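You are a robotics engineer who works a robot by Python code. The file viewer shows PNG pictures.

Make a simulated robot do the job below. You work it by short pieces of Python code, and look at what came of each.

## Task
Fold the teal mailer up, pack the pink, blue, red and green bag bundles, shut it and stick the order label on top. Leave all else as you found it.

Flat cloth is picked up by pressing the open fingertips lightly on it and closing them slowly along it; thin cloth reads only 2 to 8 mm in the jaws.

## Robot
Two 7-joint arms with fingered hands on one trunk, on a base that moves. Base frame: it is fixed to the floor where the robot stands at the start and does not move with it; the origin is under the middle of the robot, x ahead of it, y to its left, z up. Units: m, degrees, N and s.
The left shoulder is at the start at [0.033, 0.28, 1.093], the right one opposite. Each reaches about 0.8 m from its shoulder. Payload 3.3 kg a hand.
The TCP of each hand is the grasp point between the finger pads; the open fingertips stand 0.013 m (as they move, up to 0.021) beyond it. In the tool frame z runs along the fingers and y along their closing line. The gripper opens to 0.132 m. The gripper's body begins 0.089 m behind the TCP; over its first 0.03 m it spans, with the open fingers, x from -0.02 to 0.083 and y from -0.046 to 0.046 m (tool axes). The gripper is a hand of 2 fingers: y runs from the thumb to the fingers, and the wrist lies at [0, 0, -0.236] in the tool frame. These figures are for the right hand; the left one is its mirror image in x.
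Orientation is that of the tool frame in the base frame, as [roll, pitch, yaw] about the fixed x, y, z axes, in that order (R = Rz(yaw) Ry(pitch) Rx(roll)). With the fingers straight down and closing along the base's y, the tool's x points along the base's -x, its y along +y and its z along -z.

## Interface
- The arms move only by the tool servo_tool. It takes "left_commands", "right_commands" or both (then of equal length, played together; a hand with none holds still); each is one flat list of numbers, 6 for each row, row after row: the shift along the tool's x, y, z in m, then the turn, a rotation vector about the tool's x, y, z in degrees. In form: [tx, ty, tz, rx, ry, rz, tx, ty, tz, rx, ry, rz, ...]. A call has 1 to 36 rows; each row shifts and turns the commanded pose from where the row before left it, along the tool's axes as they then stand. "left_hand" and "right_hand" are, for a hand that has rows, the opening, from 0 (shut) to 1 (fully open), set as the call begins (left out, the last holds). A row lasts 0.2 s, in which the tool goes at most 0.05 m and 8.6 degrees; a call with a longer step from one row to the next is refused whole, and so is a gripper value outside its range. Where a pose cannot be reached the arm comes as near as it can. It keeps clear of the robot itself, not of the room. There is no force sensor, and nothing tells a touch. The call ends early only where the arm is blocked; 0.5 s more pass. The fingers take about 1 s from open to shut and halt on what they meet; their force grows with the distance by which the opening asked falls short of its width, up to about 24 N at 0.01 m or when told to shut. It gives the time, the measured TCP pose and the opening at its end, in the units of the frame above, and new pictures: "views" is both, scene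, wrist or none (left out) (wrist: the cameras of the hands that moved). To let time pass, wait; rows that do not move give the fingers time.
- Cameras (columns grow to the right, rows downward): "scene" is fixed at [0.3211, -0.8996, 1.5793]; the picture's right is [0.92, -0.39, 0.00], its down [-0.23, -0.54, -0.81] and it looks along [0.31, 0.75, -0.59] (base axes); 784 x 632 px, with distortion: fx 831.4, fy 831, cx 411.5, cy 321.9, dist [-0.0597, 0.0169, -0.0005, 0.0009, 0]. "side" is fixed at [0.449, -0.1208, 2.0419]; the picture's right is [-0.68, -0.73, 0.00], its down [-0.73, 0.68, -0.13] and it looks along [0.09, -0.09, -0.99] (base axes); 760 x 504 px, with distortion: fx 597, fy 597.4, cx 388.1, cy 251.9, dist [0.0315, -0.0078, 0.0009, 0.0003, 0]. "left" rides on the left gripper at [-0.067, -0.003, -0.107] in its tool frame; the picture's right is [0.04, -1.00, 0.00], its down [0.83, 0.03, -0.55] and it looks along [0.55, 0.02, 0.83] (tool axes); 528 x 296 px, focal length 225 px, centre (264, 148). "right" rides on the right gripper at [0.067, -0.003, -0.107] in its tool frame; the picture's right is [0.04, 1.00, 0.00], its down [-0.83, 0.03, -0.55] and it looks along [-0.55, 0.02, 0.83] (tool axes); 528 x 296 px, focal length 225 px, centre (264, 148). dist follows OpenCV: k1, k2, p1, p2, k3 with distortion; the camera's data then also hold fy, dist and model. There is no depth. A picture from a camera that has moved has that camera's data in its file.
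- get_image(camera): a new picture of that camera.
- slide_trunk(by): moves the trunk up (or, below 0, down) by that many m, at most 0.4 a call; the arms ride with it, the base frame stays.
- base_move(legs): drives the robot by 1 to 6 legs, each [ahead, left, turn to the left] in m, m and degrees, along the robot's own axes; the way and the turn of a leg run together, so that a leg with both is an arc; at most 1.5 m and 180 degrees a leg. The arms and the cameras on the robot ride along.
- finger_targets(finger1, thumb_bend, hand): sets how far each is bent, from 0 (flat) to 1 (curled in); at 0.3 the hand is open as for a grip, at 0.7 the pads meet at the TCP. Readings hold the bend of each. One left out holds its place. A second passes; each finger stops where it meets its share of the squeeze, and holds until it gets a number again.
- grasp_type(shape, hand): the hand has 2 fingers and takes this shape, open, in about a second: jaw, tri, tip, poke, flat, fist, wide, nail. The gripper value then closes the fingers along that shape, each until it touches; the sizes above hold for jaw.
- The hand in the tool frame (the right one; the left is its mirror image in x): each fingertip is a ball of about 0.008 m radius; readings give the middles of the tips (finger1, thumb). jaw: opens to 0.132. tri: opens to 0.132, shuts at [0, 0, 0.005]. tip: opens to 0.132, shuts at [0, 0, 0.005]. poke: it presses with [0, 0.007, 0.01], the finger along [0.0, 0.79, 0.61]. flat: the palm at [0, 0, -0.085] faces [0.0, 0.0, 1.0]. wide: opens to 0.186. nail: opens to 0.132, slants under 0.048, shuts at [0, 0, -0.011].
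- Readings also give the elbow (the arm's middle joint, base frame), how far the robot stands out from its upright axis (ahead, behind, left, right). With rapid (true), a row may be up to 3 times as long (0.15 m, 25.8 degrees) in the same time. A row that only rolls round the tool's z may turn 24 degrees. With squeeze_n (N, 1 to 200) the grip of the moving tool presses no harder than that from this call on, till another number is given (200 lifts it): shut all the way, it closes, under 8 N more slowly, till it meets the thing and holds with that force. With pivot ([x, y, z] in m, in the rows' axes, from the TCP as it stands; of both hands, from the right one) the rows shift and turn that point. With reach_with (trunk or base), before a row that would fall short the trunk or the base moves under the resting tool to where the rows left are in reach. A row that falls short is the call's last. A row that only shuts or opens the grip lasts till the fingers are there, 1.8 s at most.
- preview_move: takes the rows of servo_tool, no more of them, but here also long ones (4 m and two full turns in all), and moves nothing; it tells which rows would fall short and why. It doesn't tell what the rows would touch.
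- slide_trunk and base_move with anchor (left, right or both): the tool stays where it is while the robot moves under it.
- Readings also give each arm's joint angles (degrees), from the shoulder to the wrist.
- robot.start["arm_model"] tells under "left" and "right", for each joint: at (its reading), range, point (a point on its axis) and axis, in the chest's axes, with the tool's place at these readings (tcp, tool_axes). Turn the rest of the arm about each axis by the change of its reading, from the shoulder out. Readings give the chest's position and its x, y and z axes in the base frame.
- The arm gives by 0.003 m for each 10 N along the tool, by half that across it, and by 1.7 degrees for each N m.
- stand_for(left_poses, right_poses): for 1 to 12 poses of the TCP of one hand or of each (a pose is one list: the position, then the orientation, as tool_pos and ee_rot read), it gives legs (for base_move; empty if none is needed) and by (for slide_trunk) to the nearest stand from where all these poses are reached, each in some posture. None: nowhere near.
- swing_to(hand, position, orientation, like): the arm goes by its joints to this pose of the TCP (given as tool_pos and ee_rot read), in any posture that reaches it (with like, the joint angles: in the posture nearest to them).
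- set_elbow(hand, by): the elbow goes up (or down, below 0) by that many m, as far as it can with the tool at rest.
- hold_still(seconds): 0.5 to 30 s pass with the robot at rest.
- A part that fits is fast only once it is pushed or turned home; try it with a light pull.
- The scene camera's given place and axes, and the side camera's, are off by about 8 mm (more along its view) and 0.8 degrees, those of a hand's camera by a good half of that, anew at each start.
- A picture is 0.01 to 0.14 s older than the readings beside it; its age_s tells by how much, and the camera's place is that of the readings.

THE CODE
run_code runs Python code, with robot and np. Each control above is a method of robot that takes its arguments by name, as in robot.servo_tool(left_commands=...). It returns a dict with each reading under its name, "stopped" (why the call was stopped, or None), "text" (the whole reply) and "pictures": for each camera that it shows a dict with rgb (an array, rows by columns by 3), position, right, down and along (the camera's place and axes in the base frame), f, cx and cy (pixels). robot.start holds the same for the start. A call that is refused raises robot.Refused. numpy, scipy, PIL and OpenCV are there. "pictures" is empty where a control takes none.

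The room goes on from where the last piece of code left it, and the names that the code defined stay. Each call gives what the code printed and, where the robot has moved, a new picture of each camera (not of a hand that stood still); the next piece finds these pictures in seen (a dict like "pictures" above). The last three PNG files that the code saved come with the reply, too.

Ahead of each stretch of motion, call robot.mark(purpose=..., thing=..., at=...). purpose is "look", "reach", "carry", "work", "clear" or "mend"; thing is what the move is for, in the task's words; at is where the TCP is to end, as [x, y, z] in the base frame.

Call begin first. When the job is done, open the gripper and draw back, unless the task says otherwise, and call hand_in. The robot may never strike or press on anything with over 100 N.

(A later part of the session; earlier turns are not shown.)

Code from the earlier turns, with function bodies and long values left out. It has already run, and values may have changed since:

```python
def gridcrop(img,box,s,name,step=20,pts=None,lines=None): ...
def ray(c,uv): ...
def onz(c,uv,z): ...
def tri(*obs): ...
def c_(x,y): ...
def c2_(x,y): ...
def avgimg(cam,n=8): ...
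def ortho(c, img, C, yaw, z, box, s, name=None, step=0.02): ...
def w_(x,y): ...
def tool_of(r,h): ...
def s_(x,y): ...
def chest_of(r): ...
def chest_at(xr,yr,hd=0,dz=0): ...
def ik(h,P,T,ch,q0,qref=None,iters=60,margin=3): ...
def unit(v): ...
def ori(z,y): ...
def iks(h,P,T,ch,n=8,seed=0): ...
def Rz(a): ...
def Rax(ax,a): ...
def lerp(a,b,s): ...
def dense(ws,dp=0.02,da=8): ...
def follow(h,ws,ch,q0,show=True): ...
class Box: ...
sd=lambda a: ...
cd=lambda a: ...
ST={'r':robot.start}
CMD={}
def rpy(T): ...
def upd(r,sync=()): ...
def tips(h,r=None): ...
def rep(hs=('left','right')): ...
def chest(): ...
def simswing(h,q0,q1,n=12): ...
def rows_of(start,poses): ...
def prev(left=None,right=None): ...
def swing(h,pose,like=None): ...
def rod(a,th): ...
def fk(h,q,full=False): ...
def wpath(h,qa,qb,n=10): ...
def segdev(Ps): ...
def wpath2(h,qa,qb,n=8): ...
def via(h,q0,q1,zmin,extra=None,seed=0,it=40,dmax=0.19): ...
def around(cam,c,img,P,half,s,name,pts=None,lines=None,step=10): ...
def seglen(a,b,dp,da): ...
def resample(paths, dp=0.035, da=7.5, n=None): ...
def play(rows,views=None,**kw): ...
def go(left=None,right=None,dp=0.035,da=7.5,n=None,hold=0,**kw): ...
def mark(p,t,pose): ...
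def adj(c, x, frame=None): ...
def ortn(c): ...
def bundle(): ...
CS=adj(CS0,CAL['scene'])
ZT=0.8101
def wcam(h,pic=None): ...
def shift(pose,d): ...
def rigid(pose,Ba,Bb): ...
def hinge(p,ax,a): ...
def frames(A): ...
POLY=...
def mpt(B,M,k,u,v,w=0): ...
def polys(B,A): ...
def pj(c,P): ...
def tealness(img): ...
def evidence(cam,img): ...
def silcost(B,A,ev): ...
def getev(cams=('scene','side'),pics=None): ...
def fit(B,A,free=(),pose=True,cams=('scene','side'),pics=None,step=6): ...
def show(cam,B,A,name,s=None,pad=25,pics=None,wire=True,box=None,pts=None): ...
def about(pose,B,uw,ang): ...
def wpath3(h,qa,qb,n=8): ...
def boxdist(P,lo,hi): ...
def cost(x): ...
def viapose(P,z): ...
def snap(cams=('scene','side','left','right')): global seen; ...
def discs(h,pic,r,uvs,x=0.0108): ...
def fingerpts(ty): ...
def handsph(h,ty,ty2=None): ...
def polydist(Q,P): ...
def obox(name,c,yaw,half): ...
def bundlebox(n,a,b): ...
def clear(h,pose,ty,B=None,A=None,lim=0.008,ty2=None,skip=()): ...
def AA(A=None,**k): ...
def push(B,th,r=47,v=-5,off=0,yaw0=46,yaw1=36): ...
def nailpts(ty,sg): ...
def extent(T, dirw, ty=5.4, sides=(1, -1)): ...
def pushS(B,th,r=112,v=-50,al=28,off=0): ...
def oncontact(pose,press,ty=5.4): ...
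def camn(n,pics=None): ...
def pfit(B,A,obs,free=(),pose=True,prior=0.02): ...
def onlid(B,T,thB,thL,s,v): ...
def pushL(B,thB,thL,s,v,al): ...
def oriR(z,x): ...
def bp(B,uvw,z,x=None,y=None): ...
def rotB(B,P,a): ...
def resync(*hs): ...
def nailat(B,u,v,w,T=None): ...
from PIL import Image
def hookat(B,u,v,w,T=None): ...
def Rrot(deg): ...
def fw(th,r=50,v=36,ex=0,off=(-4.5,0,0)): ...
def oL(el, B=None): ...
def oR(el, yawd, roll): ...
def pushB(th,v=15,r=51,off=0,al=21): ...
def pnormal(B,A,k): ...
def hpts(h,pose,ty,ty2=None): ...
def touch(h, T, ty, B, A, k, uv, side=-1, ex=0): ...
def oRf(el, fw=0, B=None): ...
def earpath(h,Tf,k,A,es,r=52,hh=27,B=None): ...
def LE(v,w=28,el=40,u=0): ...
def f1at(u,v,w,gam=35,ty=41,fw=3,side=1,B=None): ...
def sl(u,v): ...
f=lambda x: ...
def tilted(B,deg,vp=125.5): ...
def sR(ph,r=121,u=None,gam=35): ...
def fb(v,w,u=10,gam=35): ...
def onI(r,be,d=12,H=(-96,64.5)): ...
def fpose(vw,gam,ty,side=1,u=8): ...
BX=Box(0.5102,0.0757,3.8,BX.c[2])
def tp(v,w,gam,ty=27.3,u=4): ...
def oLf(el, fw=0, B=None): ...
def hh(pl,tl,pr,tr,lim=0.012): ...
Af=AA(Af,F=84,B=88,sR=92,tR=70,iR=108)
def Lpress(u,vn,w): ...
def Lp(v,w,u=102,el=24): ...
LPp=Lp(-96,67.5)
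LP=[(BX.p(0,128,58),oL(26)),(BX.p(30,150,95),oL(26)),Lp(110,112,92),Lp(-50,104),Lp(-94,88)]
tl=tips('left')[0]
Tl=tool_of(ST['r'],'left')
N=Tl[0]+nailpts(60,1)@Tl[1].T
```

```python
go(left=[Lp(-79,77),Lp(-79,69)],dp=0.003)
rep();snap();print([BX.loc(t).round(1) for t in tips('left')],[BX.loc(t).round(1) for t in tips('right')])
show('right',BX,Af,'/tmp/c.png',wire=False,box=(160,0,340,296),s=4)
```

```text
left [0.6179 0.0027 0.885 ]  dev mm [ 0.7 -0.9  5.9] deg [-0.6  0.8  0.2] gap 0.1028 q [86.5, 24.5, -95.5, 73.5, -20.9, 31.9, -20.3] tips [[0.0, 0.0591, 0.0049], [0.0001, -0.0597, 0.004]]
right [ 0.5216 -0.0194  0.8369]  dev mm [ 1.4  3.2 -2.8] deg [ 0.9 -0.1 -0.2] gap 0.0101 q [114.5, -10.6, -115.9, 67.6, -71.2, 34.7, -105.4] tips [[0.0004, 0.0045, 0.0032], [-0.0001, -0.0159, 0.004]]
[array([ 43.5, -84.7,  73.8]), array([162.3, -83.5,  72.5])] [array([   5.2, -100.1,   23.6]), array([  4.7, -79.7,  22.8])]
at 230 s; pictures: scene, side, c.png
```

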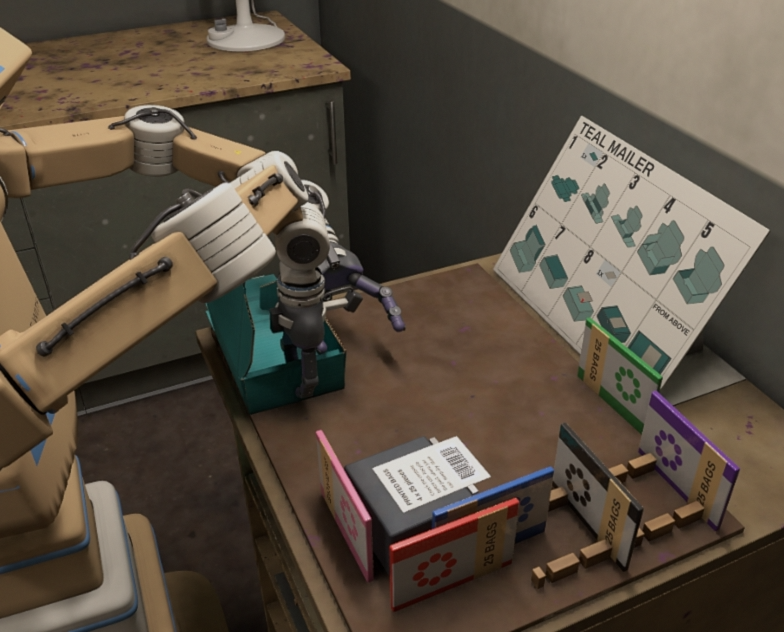

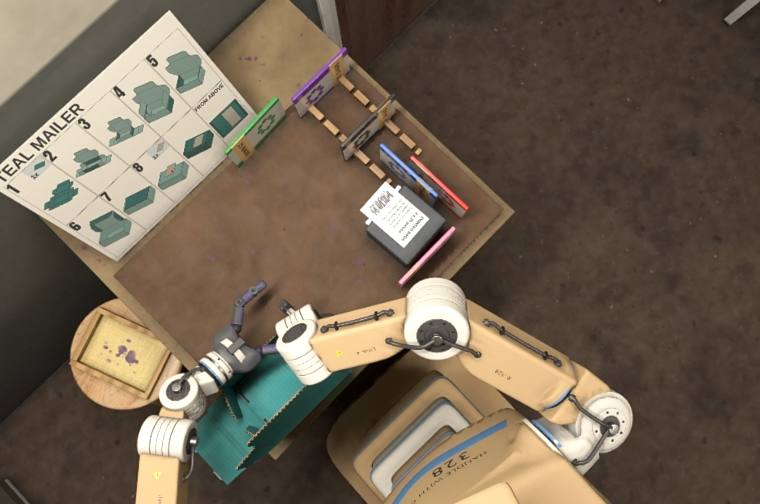

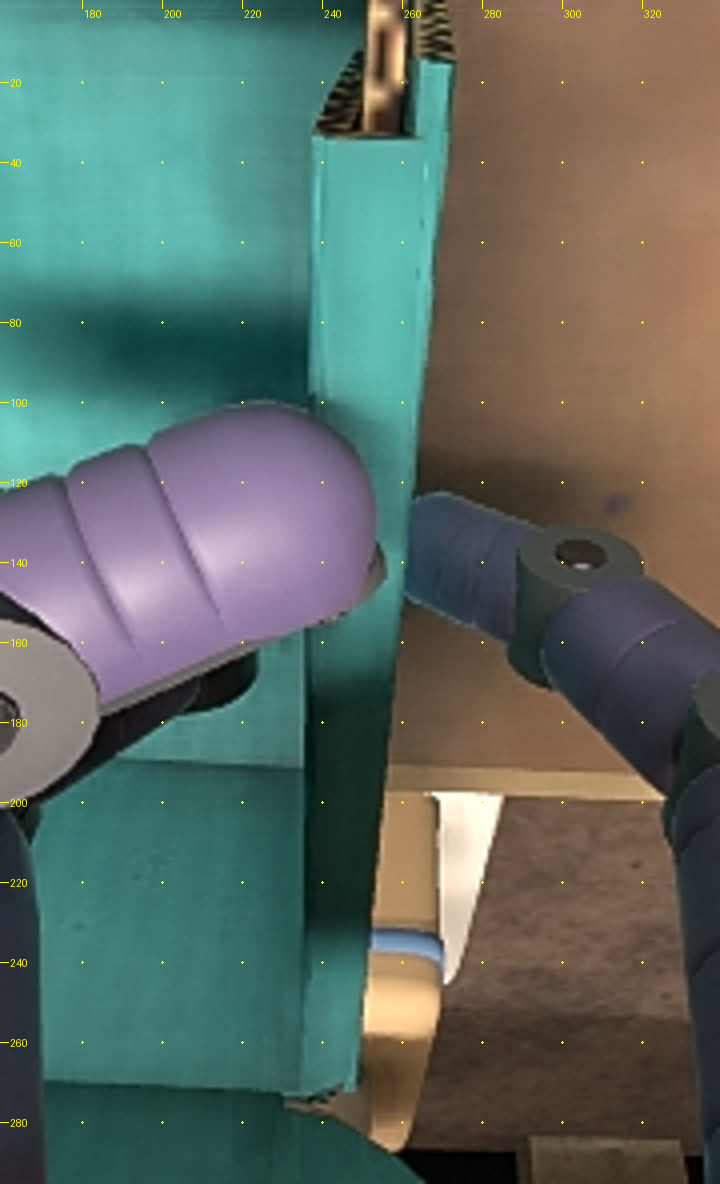

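```python
pR1=seen['right']
go(right=[shift(CMD['right'],BX.d(0,0.003,0))],right_hand=0.22,n=2)
rep();snap();print([BX.loc(t).round(1) for t in tips('left')],[BX.loc(t).round(1) for t in tips('right')])
show('right',BX,Af,'/tmp/c.png',wire=False,box=(160,0,340,296),s=4)
```

```text
left [0.6178 0.0026 0.8845]  dev mm [ 0.6 -1.   5.4] deg [-0.6  1.1  0.1] gap 0.1019 q [86.5, 24.3, -95.5, 73.2, -21.0, 32.2, -20.1] tips [[0.0, 0.0591, 0.0049], [0.0001, -0.0597, 0.004]]
right [ 0.5209 -0.0167  0.8383]  dev mm [ 0.9  2.9 -1.4] deg [ 0.9 -0.1 -0.2] gap 0.0278 q [114.6, -11.4, -116.3, 66.6, -71.3, 35.3, -105.7] tips [[-0.0005, 0.0154, 0.0038], [-0.0005, -0.0248, 0.0038]]
[array([ 43.4, -84.7,  73.6]), array([162.2, -83.6,  71.7])] [array([   3.7, -108.3,   24.5]), array([  3.8, -68.1,  24.5])]
at 232 s; pictures: scene, right, side, c.png
```

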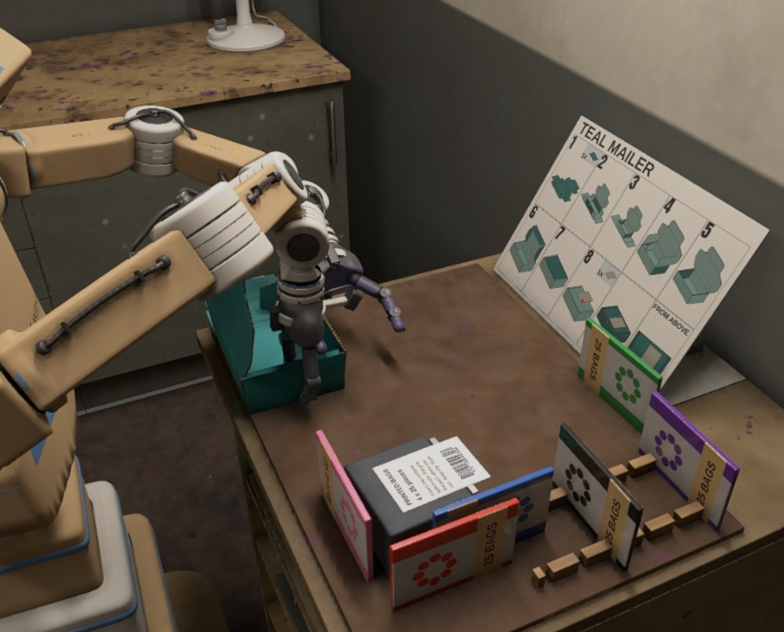

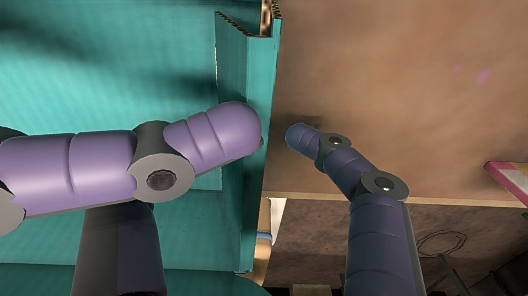

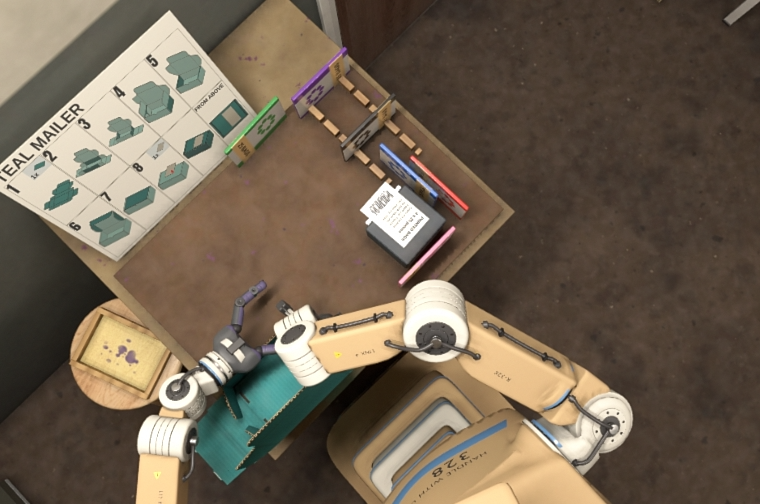

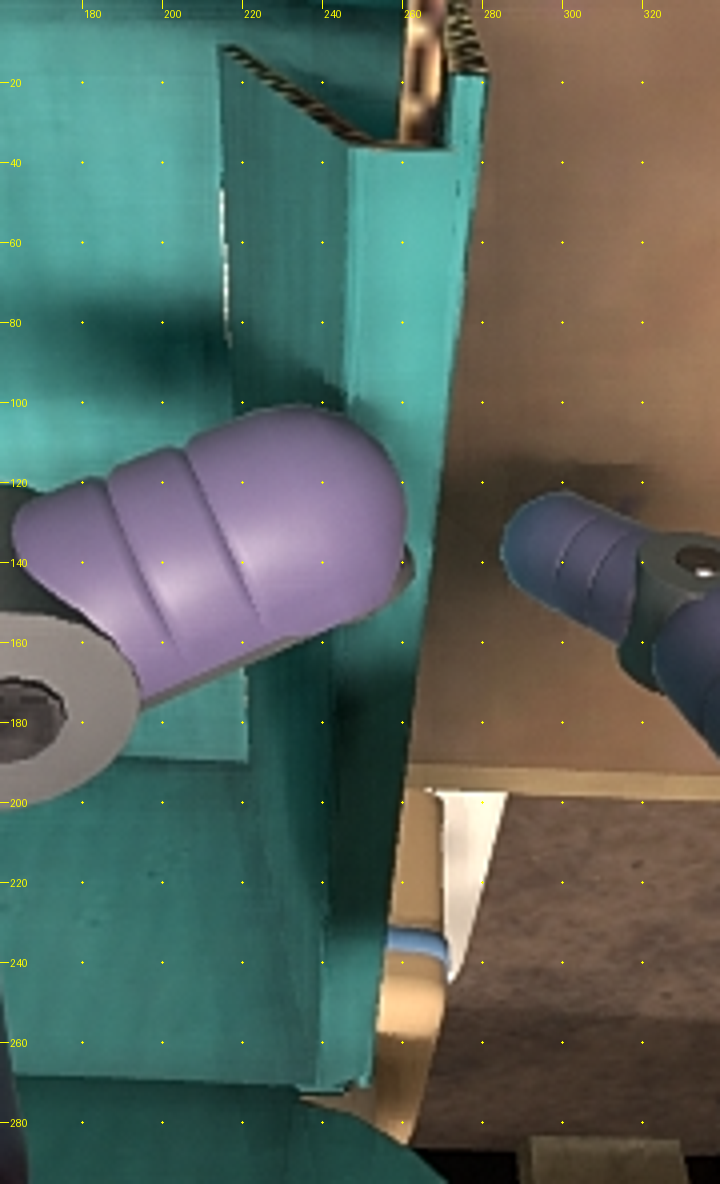

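```python
import inspect
s=snap()
rep()
Image.fromarray(s['scene']['rgb']).save('scene.png')
print({k:round(float(v),1) for k,v in Af.items()})
Ac=AA(Af,F=84,B=88,lid=19,tuck=0,dL=0,dR=0,eFL=70,eBL=70,eFR=88,eBR=88,sL=0,tL=0,iL=0,sR=92,tR=80,iR=80)
show('side',BX,Ac,'a.png',wire=False)
im=np.hstack([s['left']['rgb'],s['right']['rgb']]);Image.fromarray(im).resize((1584,444),Image.BICUBIC).save('b.png')
```

```text
left [0.6178 0.0026 0.8845]  dev mm [ 0.6 -1.   5.4] deg [-0.6  1.1  0.1] gap 0.1019 q [86.5, 24.3, -95.5, 73.2, -21.0, 32.2, -20.1] tips [[0.0, 0.0591, 0.0049], [0.0001, -0.0597, 0.004]]
right [ 0.5209 -0.0167  0.8383]  dev mm [ 0.9  2.9 -1.4] deg [ 0.9 -0.1 -0.2] gap 0.0278 q [114.6, -11.4, -116.3, 66.6, -71.3, 35.3, -105.7] tips [[-0.0005, 0.0154, 0.0038], [-0.0005, -0.0248, 0.0038]]
{'F': 84.0, 'B': 88.0, 'lid': 19.0, 'tuck': 0.0, 'dL': 0.0, 'dR': 0.0, 'eFL': 70.0, 'eFR': 90.0, 'eBL': 71.0, 'eBR': 90.0, 'sL': 0.0, 'sR': 92.0, 'tL': 0.0, 'tR': 70.0, 'iL': 0.0, 'iR': 108.0}
at 232 s; pictures: scene.png, a.png, b.png
```

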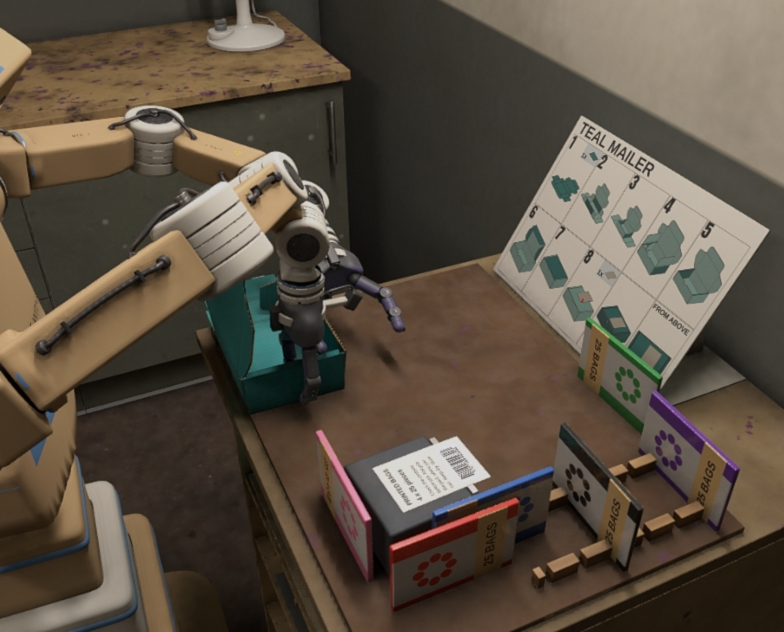

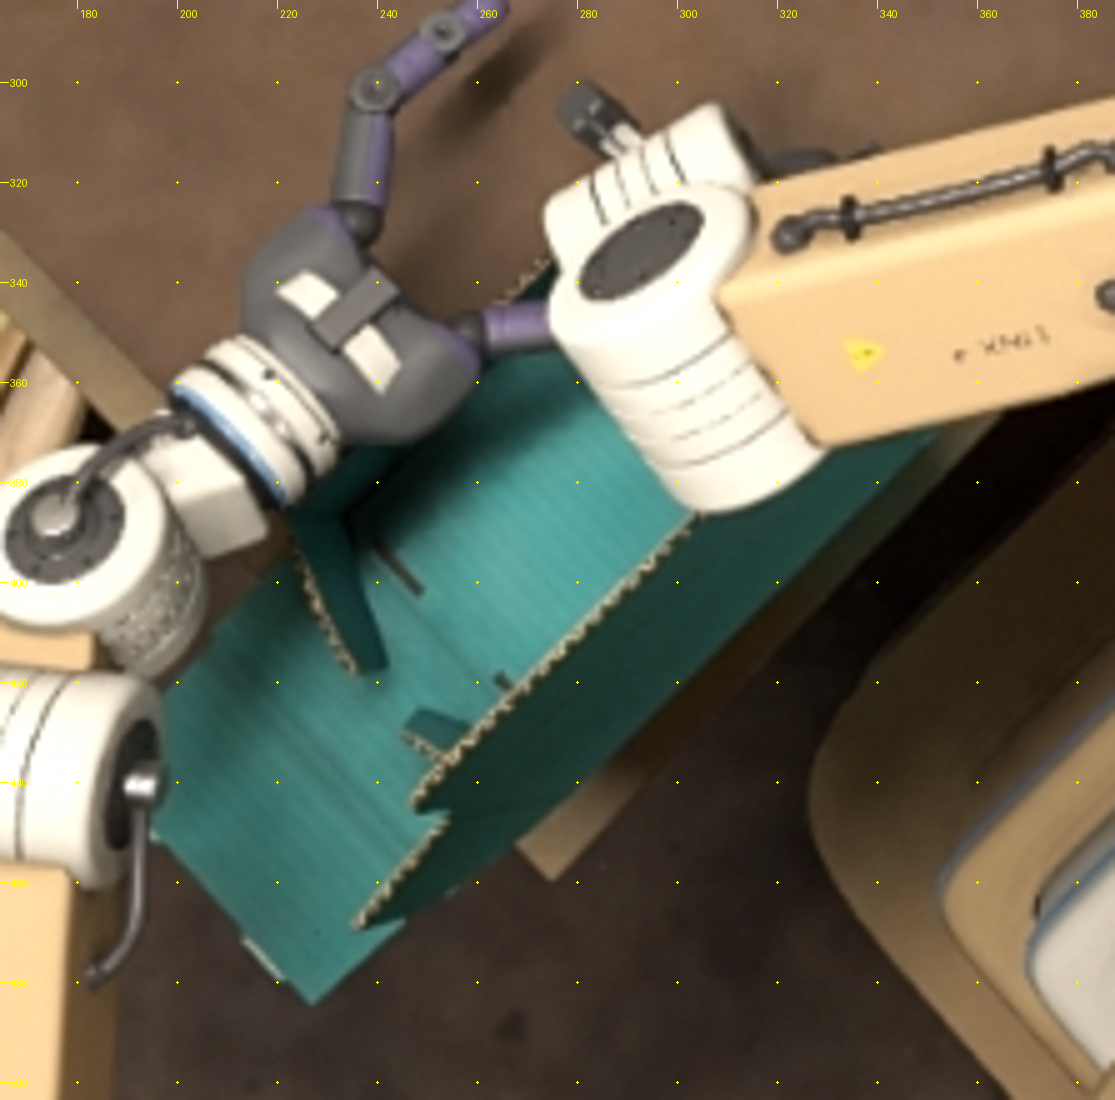

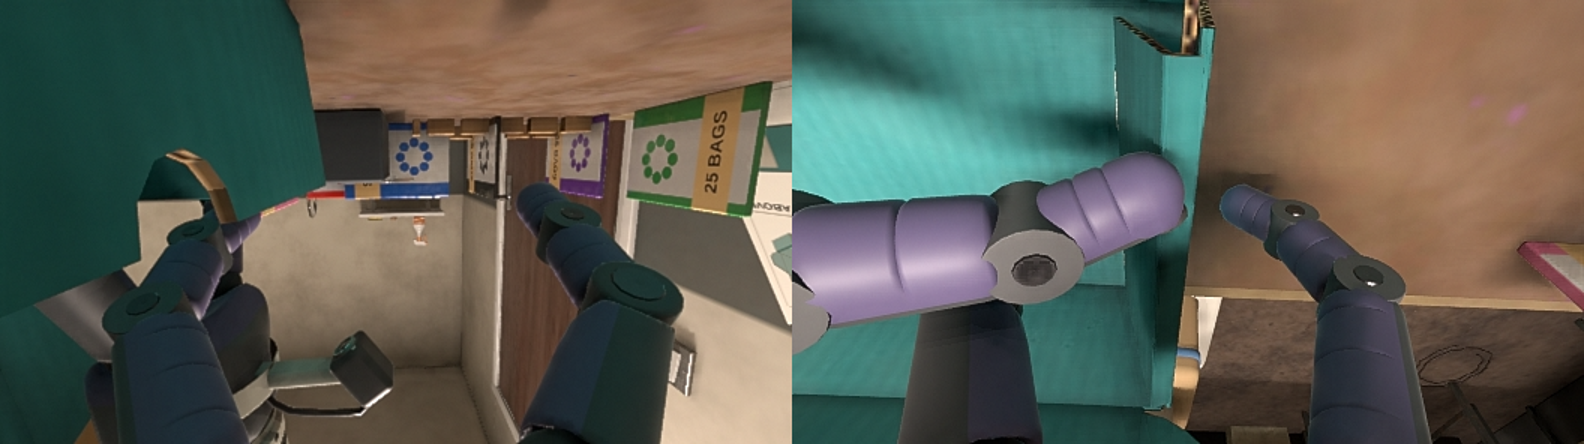

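```python
gridcrop(seen['right']['rgb'],(195,0,300,110),11,'a.png',step=10)
gridcrop(seen['right']['rgb'],(170,150,300,296),8,'b.png',step=10)
gridcrop(seen['scene']['rgb'],(220,280,380,430),7,'c.png',step=10)
c=wcam('right',seen['right']);print(c)
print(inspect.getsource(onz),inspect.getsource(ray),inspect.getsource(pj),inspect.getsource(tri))
print(POLY)
```

```text
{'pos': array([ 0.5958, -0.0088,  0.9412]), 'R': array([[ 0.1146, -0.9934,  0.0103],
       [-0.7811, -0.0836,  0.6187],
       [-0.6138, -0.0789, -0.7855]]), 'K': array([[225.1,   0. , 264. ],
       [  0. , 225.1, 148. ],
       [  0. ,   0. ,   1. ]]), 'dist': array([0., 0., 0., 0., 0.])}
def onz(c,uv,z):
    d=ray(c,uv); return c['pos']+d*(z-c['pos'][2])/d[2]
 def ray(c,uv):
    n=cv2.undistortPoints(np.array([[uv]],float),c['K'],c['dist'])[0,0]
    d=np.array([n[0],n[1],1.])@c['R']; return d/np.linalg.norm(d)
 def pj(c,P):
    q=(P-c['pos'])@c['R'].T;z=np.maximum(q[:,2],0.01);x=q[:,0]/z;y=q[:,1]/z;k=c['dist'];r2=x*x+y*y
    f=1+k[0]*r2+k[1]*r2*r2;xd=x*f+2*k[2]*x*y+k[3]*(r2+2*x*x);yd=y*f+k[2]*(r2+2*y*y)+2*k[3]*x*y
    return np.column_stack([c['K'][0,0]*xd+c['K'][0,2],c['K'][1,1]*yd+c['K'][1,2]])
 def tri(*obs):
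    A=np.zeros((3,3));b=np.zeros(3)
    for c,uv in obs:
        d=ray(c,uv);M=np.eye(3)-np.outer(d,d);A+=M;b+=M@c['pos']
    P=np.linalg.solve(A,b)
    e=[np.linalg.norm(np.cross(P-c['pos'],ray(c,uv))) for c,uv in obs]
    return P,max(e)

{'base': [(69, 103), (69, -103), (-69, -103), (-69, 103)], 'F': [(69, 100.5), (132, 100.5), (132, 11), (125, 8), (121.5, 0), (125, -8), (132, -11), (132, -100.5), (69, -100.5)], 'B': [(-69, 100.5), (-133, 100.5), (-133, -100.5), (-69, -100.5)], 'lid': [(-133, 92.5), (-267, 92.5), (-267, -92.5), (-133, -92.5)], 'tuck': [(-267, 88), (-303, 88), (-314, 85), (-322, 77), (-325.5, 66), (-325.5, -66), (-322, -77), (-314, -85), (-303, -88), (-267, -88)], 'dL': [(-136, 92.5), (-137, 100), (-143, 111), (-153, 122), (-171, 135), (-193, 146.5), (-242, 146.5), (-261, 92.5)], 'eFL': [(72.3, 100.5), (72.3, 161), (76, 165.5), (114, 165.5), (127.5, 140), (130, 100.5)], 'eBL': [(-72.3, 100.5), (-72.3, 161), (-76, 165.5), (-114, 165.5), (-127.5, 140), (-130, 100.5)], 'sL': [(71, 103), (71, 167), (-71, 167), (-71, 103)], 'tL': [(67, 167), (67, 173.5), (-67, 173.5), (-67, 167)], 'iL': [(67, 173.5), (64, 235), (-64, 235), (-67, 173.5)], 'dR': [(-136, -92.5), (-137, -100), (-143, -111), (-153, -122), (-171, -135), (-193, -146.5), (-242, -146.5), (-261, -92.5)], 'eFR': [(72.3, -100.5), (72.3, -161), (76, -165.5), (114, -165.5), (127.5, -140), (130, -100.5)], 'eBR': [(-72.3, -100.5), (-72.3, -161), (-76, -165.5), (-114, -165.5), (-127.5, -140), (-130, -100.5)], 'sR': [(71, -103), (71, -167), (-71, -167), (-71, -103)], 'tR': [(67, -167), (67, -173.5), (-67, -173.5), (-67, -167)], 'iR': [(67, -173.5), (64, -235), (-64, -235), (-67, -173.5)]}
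at 232 s; pictures: a.png, b.png, c.png
```

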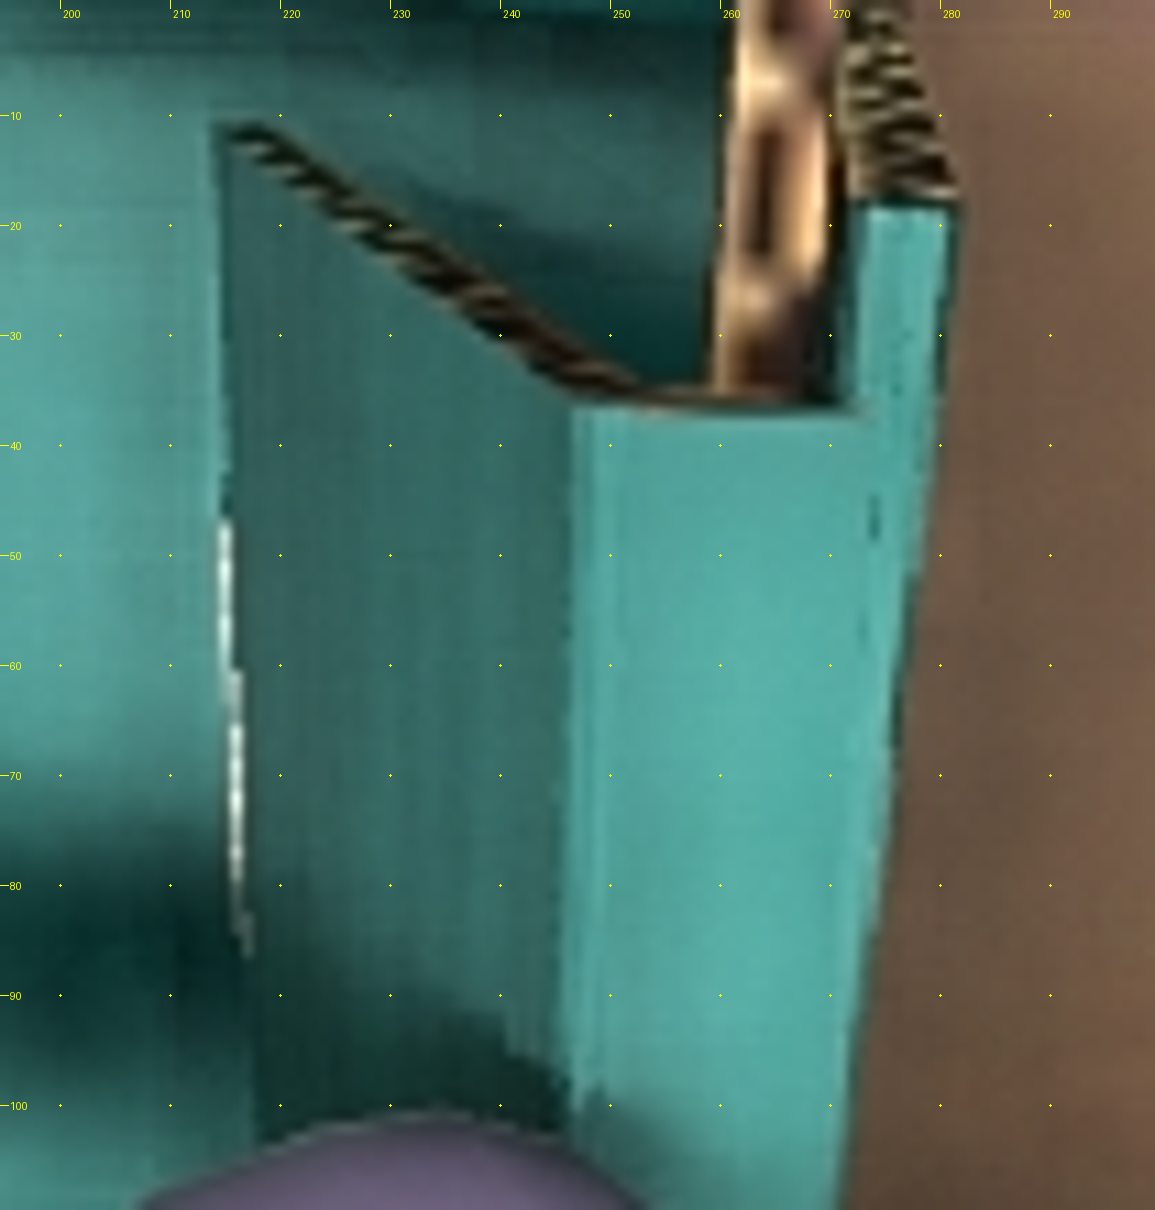

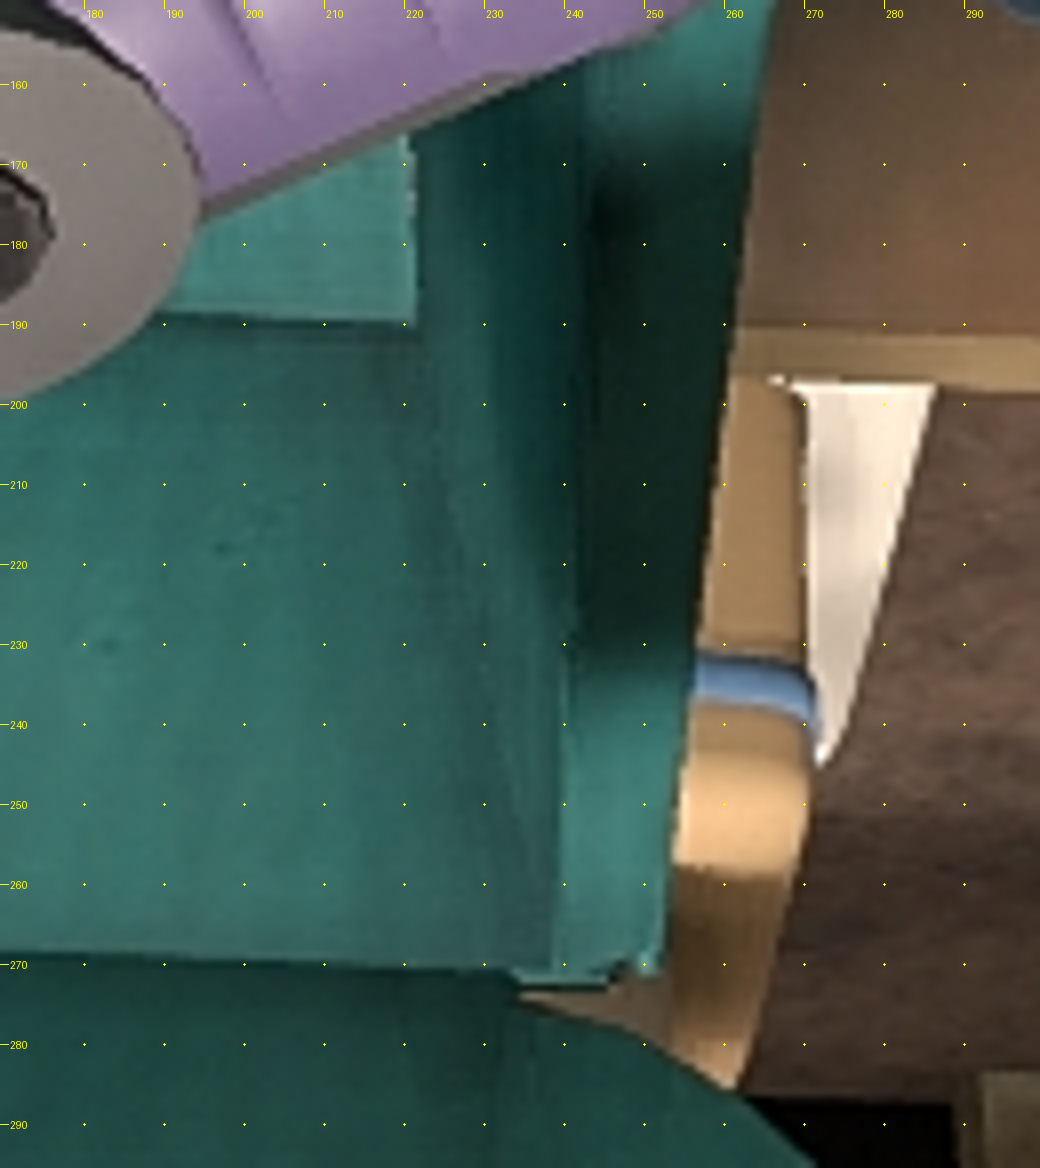

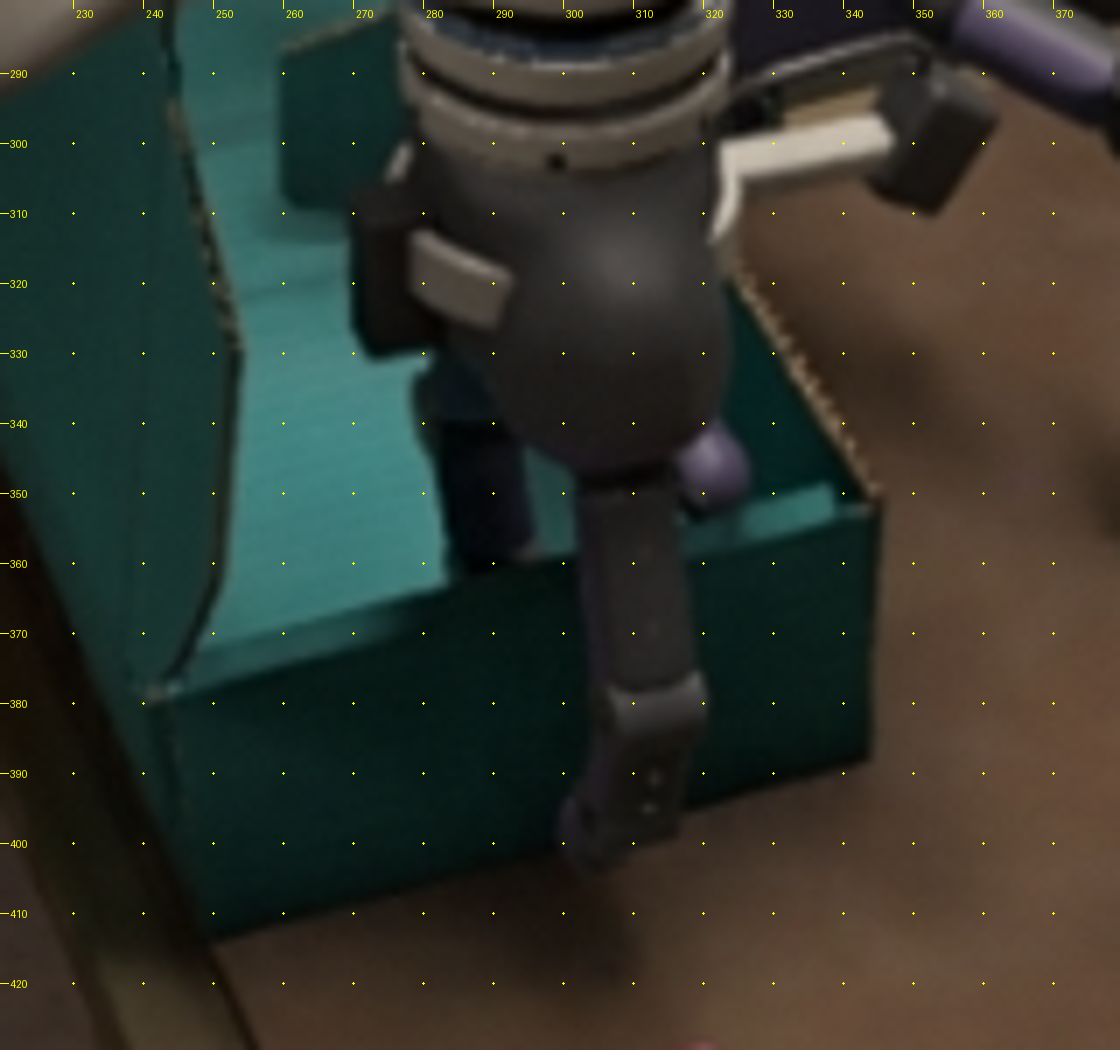

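```python
p0=tips('left')[0];print('before',BX.loc(p0))
img0=seen['right']['rgb'].copy();sc0=seen['scene']['rgb'].copy()
T=Lp(-79,65)
mark('work','teal mailer: press the top of the right inner wall down',T)
r=go(left=[T],n=3,hold=2)
rep();print('after',BX.loc(tips('left')[0]))
s=snap()
a=Image.fromarray(np.hstack([img0[0:160,200:300],s['right']['rgb'][0:160,200:300]])).resize((1400,1120),Image.BICUBIC);a.save('a.png')
a=Image.fromarray(np.vstack([sc0[335:395,230:360],s['scene']['rgb'][335:395,230:360]])).resize((1300,1200),Image.BICUBIC);a.save('b.png')
```

```text
before [ 43.4026 -84.7095  73.6409]
left [0.6176 0.0026 0.8847]  dev mm [ 0.4 -1.   9.6] deg [-1.   1.6  0.2] gap 0.102 q [86.1, 24.3, -95.4, 72.8, -20.9, 32.7, -19.9] tips [[0.0, 0.0591, 0.0049], [0.0001, -0.0597, 0.004]]
right [ 0.5208 -0.0167  0.838 ]  dev mm [ 0.8  2.9 -1.7] deg [ 0.9 -0.  -0.2] gap 0.032 q [114.6, -11.4, -116.3, 66.5, -71.2, 35.3, -105.8] tips [[-0.0001, 0.0232, 0.0062], [-0.0005, -0.0274, 0.0042]]
after [ 43.1994 -84.7057  74.38  ]
at 233 s; pictures: scene, side, a.png, b.png
```

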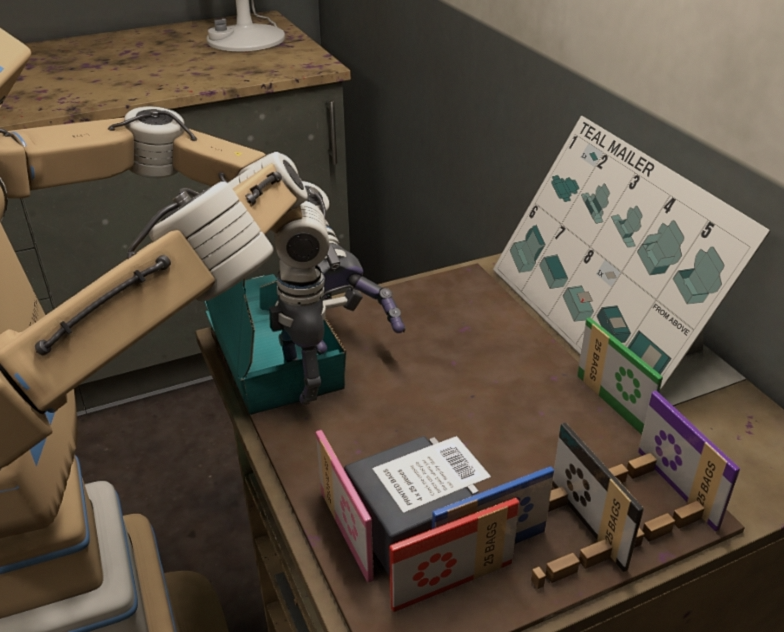

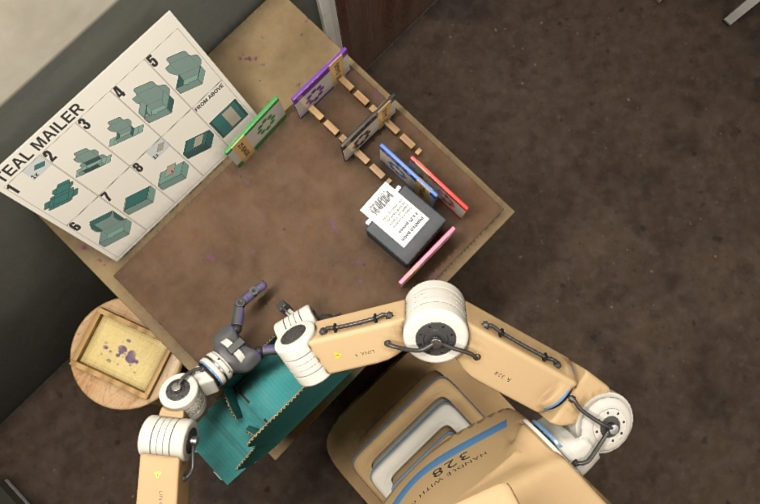

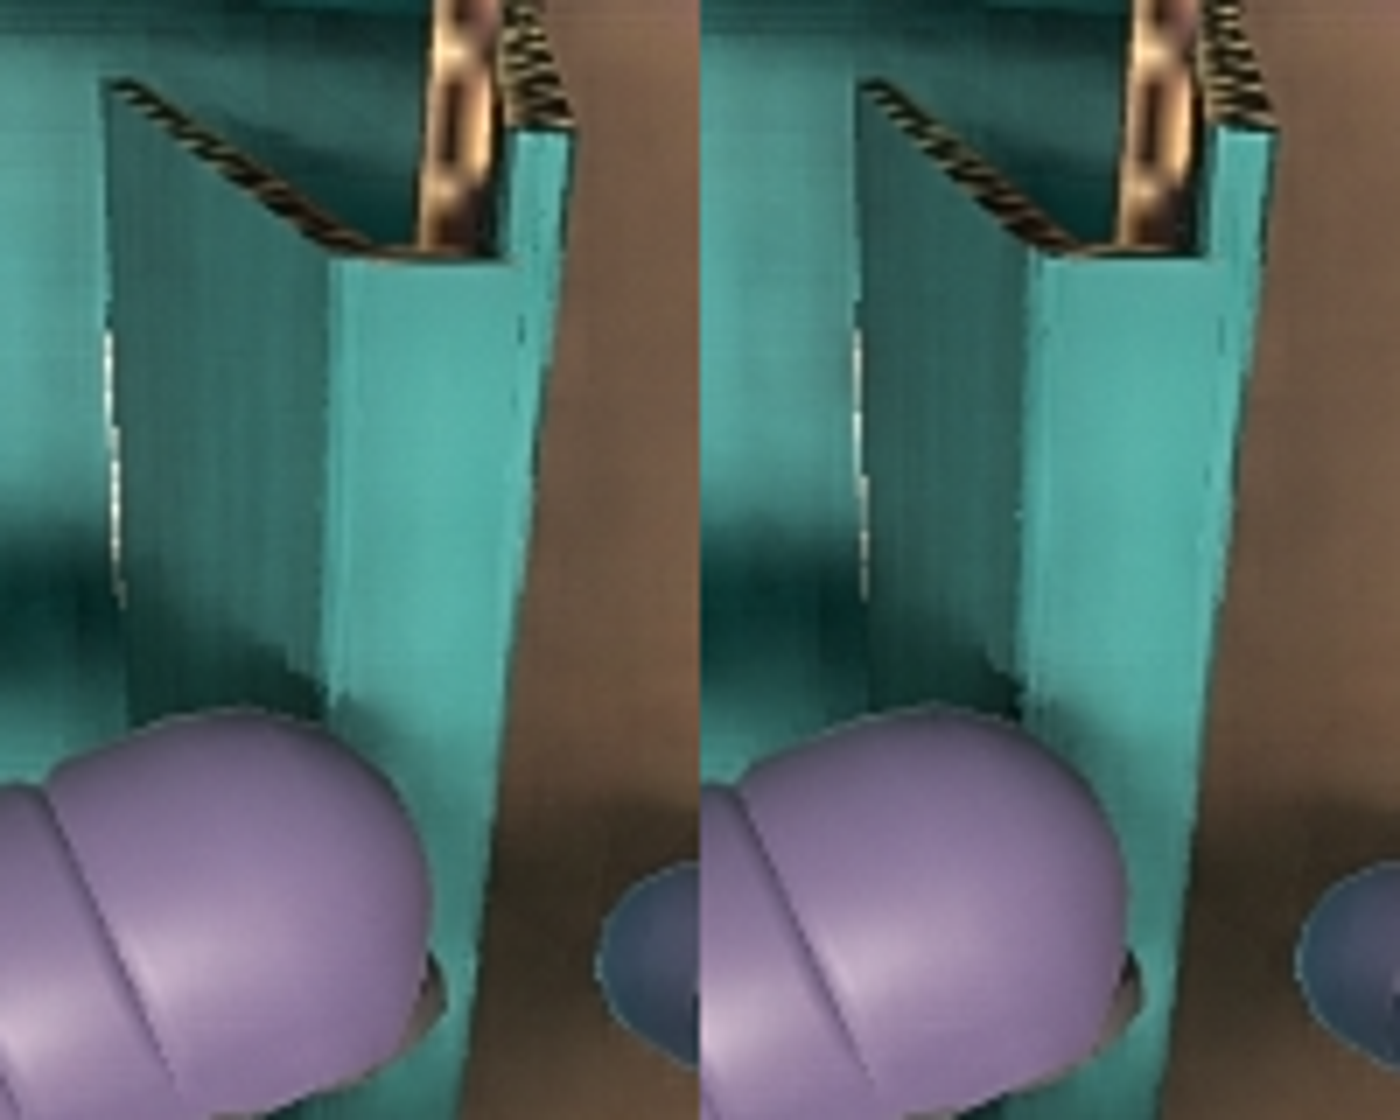

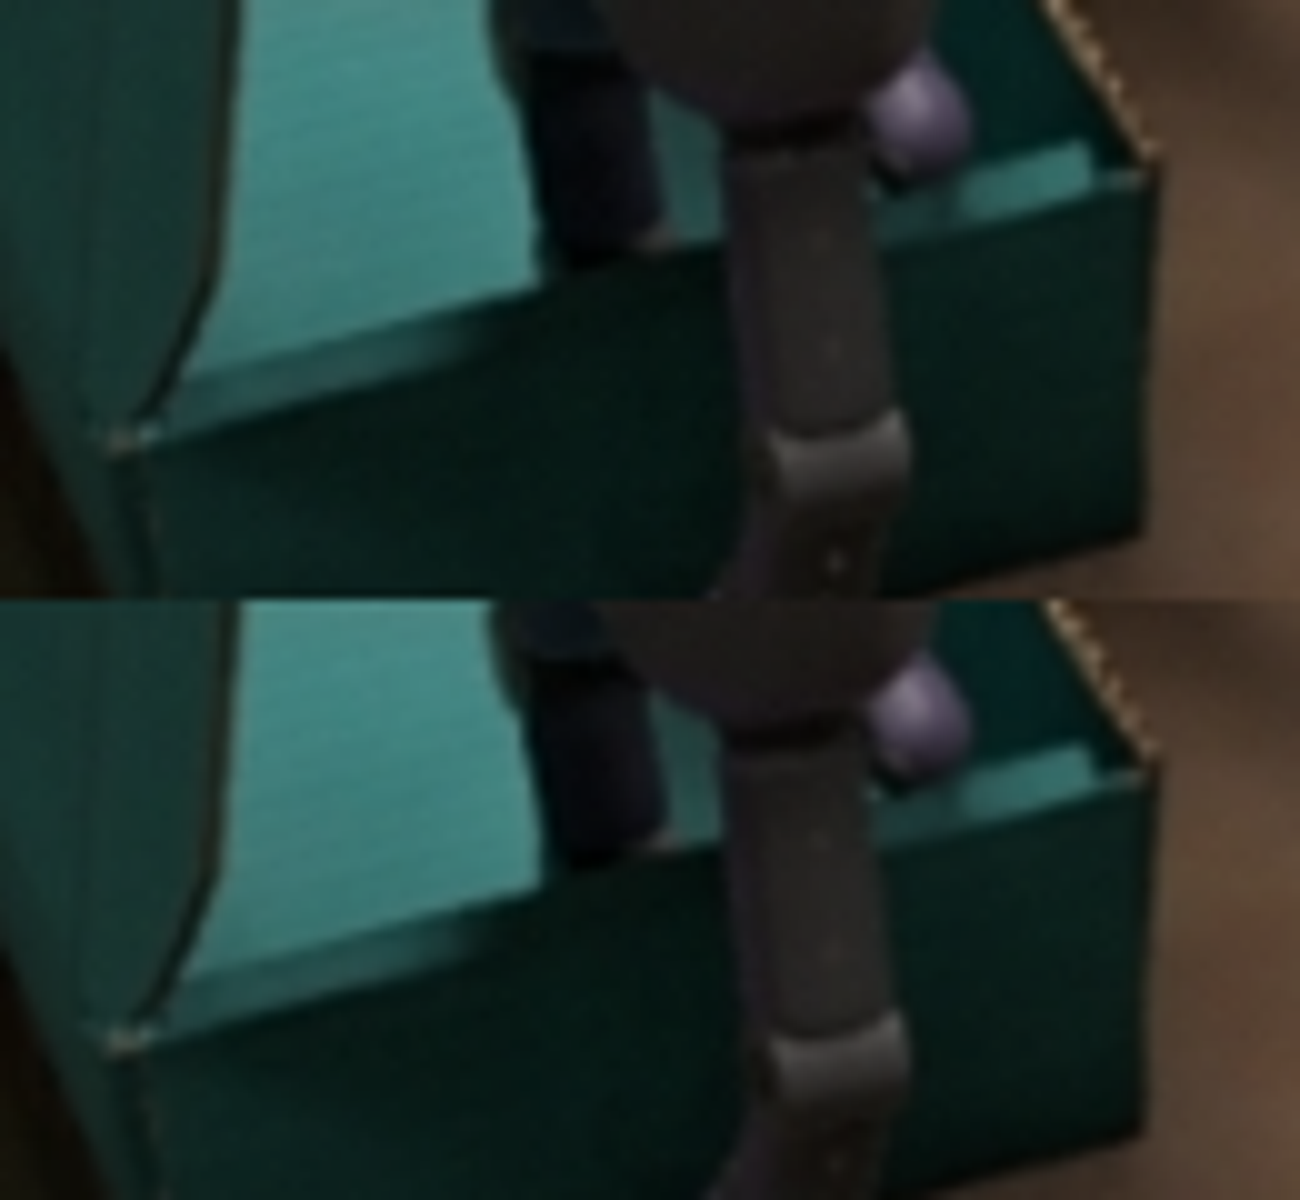

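```python
gridcrop(seen['right']['rgb'],(205,0,295,100),12,'a.png',step=10)
gridcrop(seen['right']['rgb'],(205,170,275,290),9,'b.png',step=10)
c=wcam('right',seen['right'])
print('cam',BX.loc(c['pos']))
for nm,uv,w in [('outer top front, outer face',(281.5,18.5),63.3),('outer top front, inner face',(273.5,18.5),63.3),('strip inner front',(246.5,36.3),65),('inner bottom front',(222.4,11),4),('outer top back',(252,270.5),63.3),('strip inner back',(234,272),65)]:
    print(nm,BX.loc(onz(c,uv,ZT+w/1000)).round(1))
for nm,uv,w in [('bot back',(249.5,413.5),-1.5),('bot front',(343.5,388.5),-1.5),('top back',(244.5,379.5),63.3),('top front',(344,353),63.3)]:
    print(nm,BX.loc(onz(CS,uv,ZT+w/1000)).round(1))
```

```text
cam [ 79.6596 -89.8776 130.9107]
outer top front, outer face [ 70.  -95.7  63.3]
outer top front, inner face [ 69.9 -93.6  63.3]
strip inner front [ 65.7 -86.6  65. ]
inner bottom front [ 63.4 -71.9   4. ]
outer top back [-77.9 -90.2  63.3]
strip inner back [-76.4 -78.5  65. ]
bot back [-69.9 -88.9  -1.5]
bot front [ 67.8 -96.8  -1.5]
top back [-70.7 -93.4  63.3]
top front [ 71.  -98.6  63.3]
at 233 s; pictures: a.png, b.png
```

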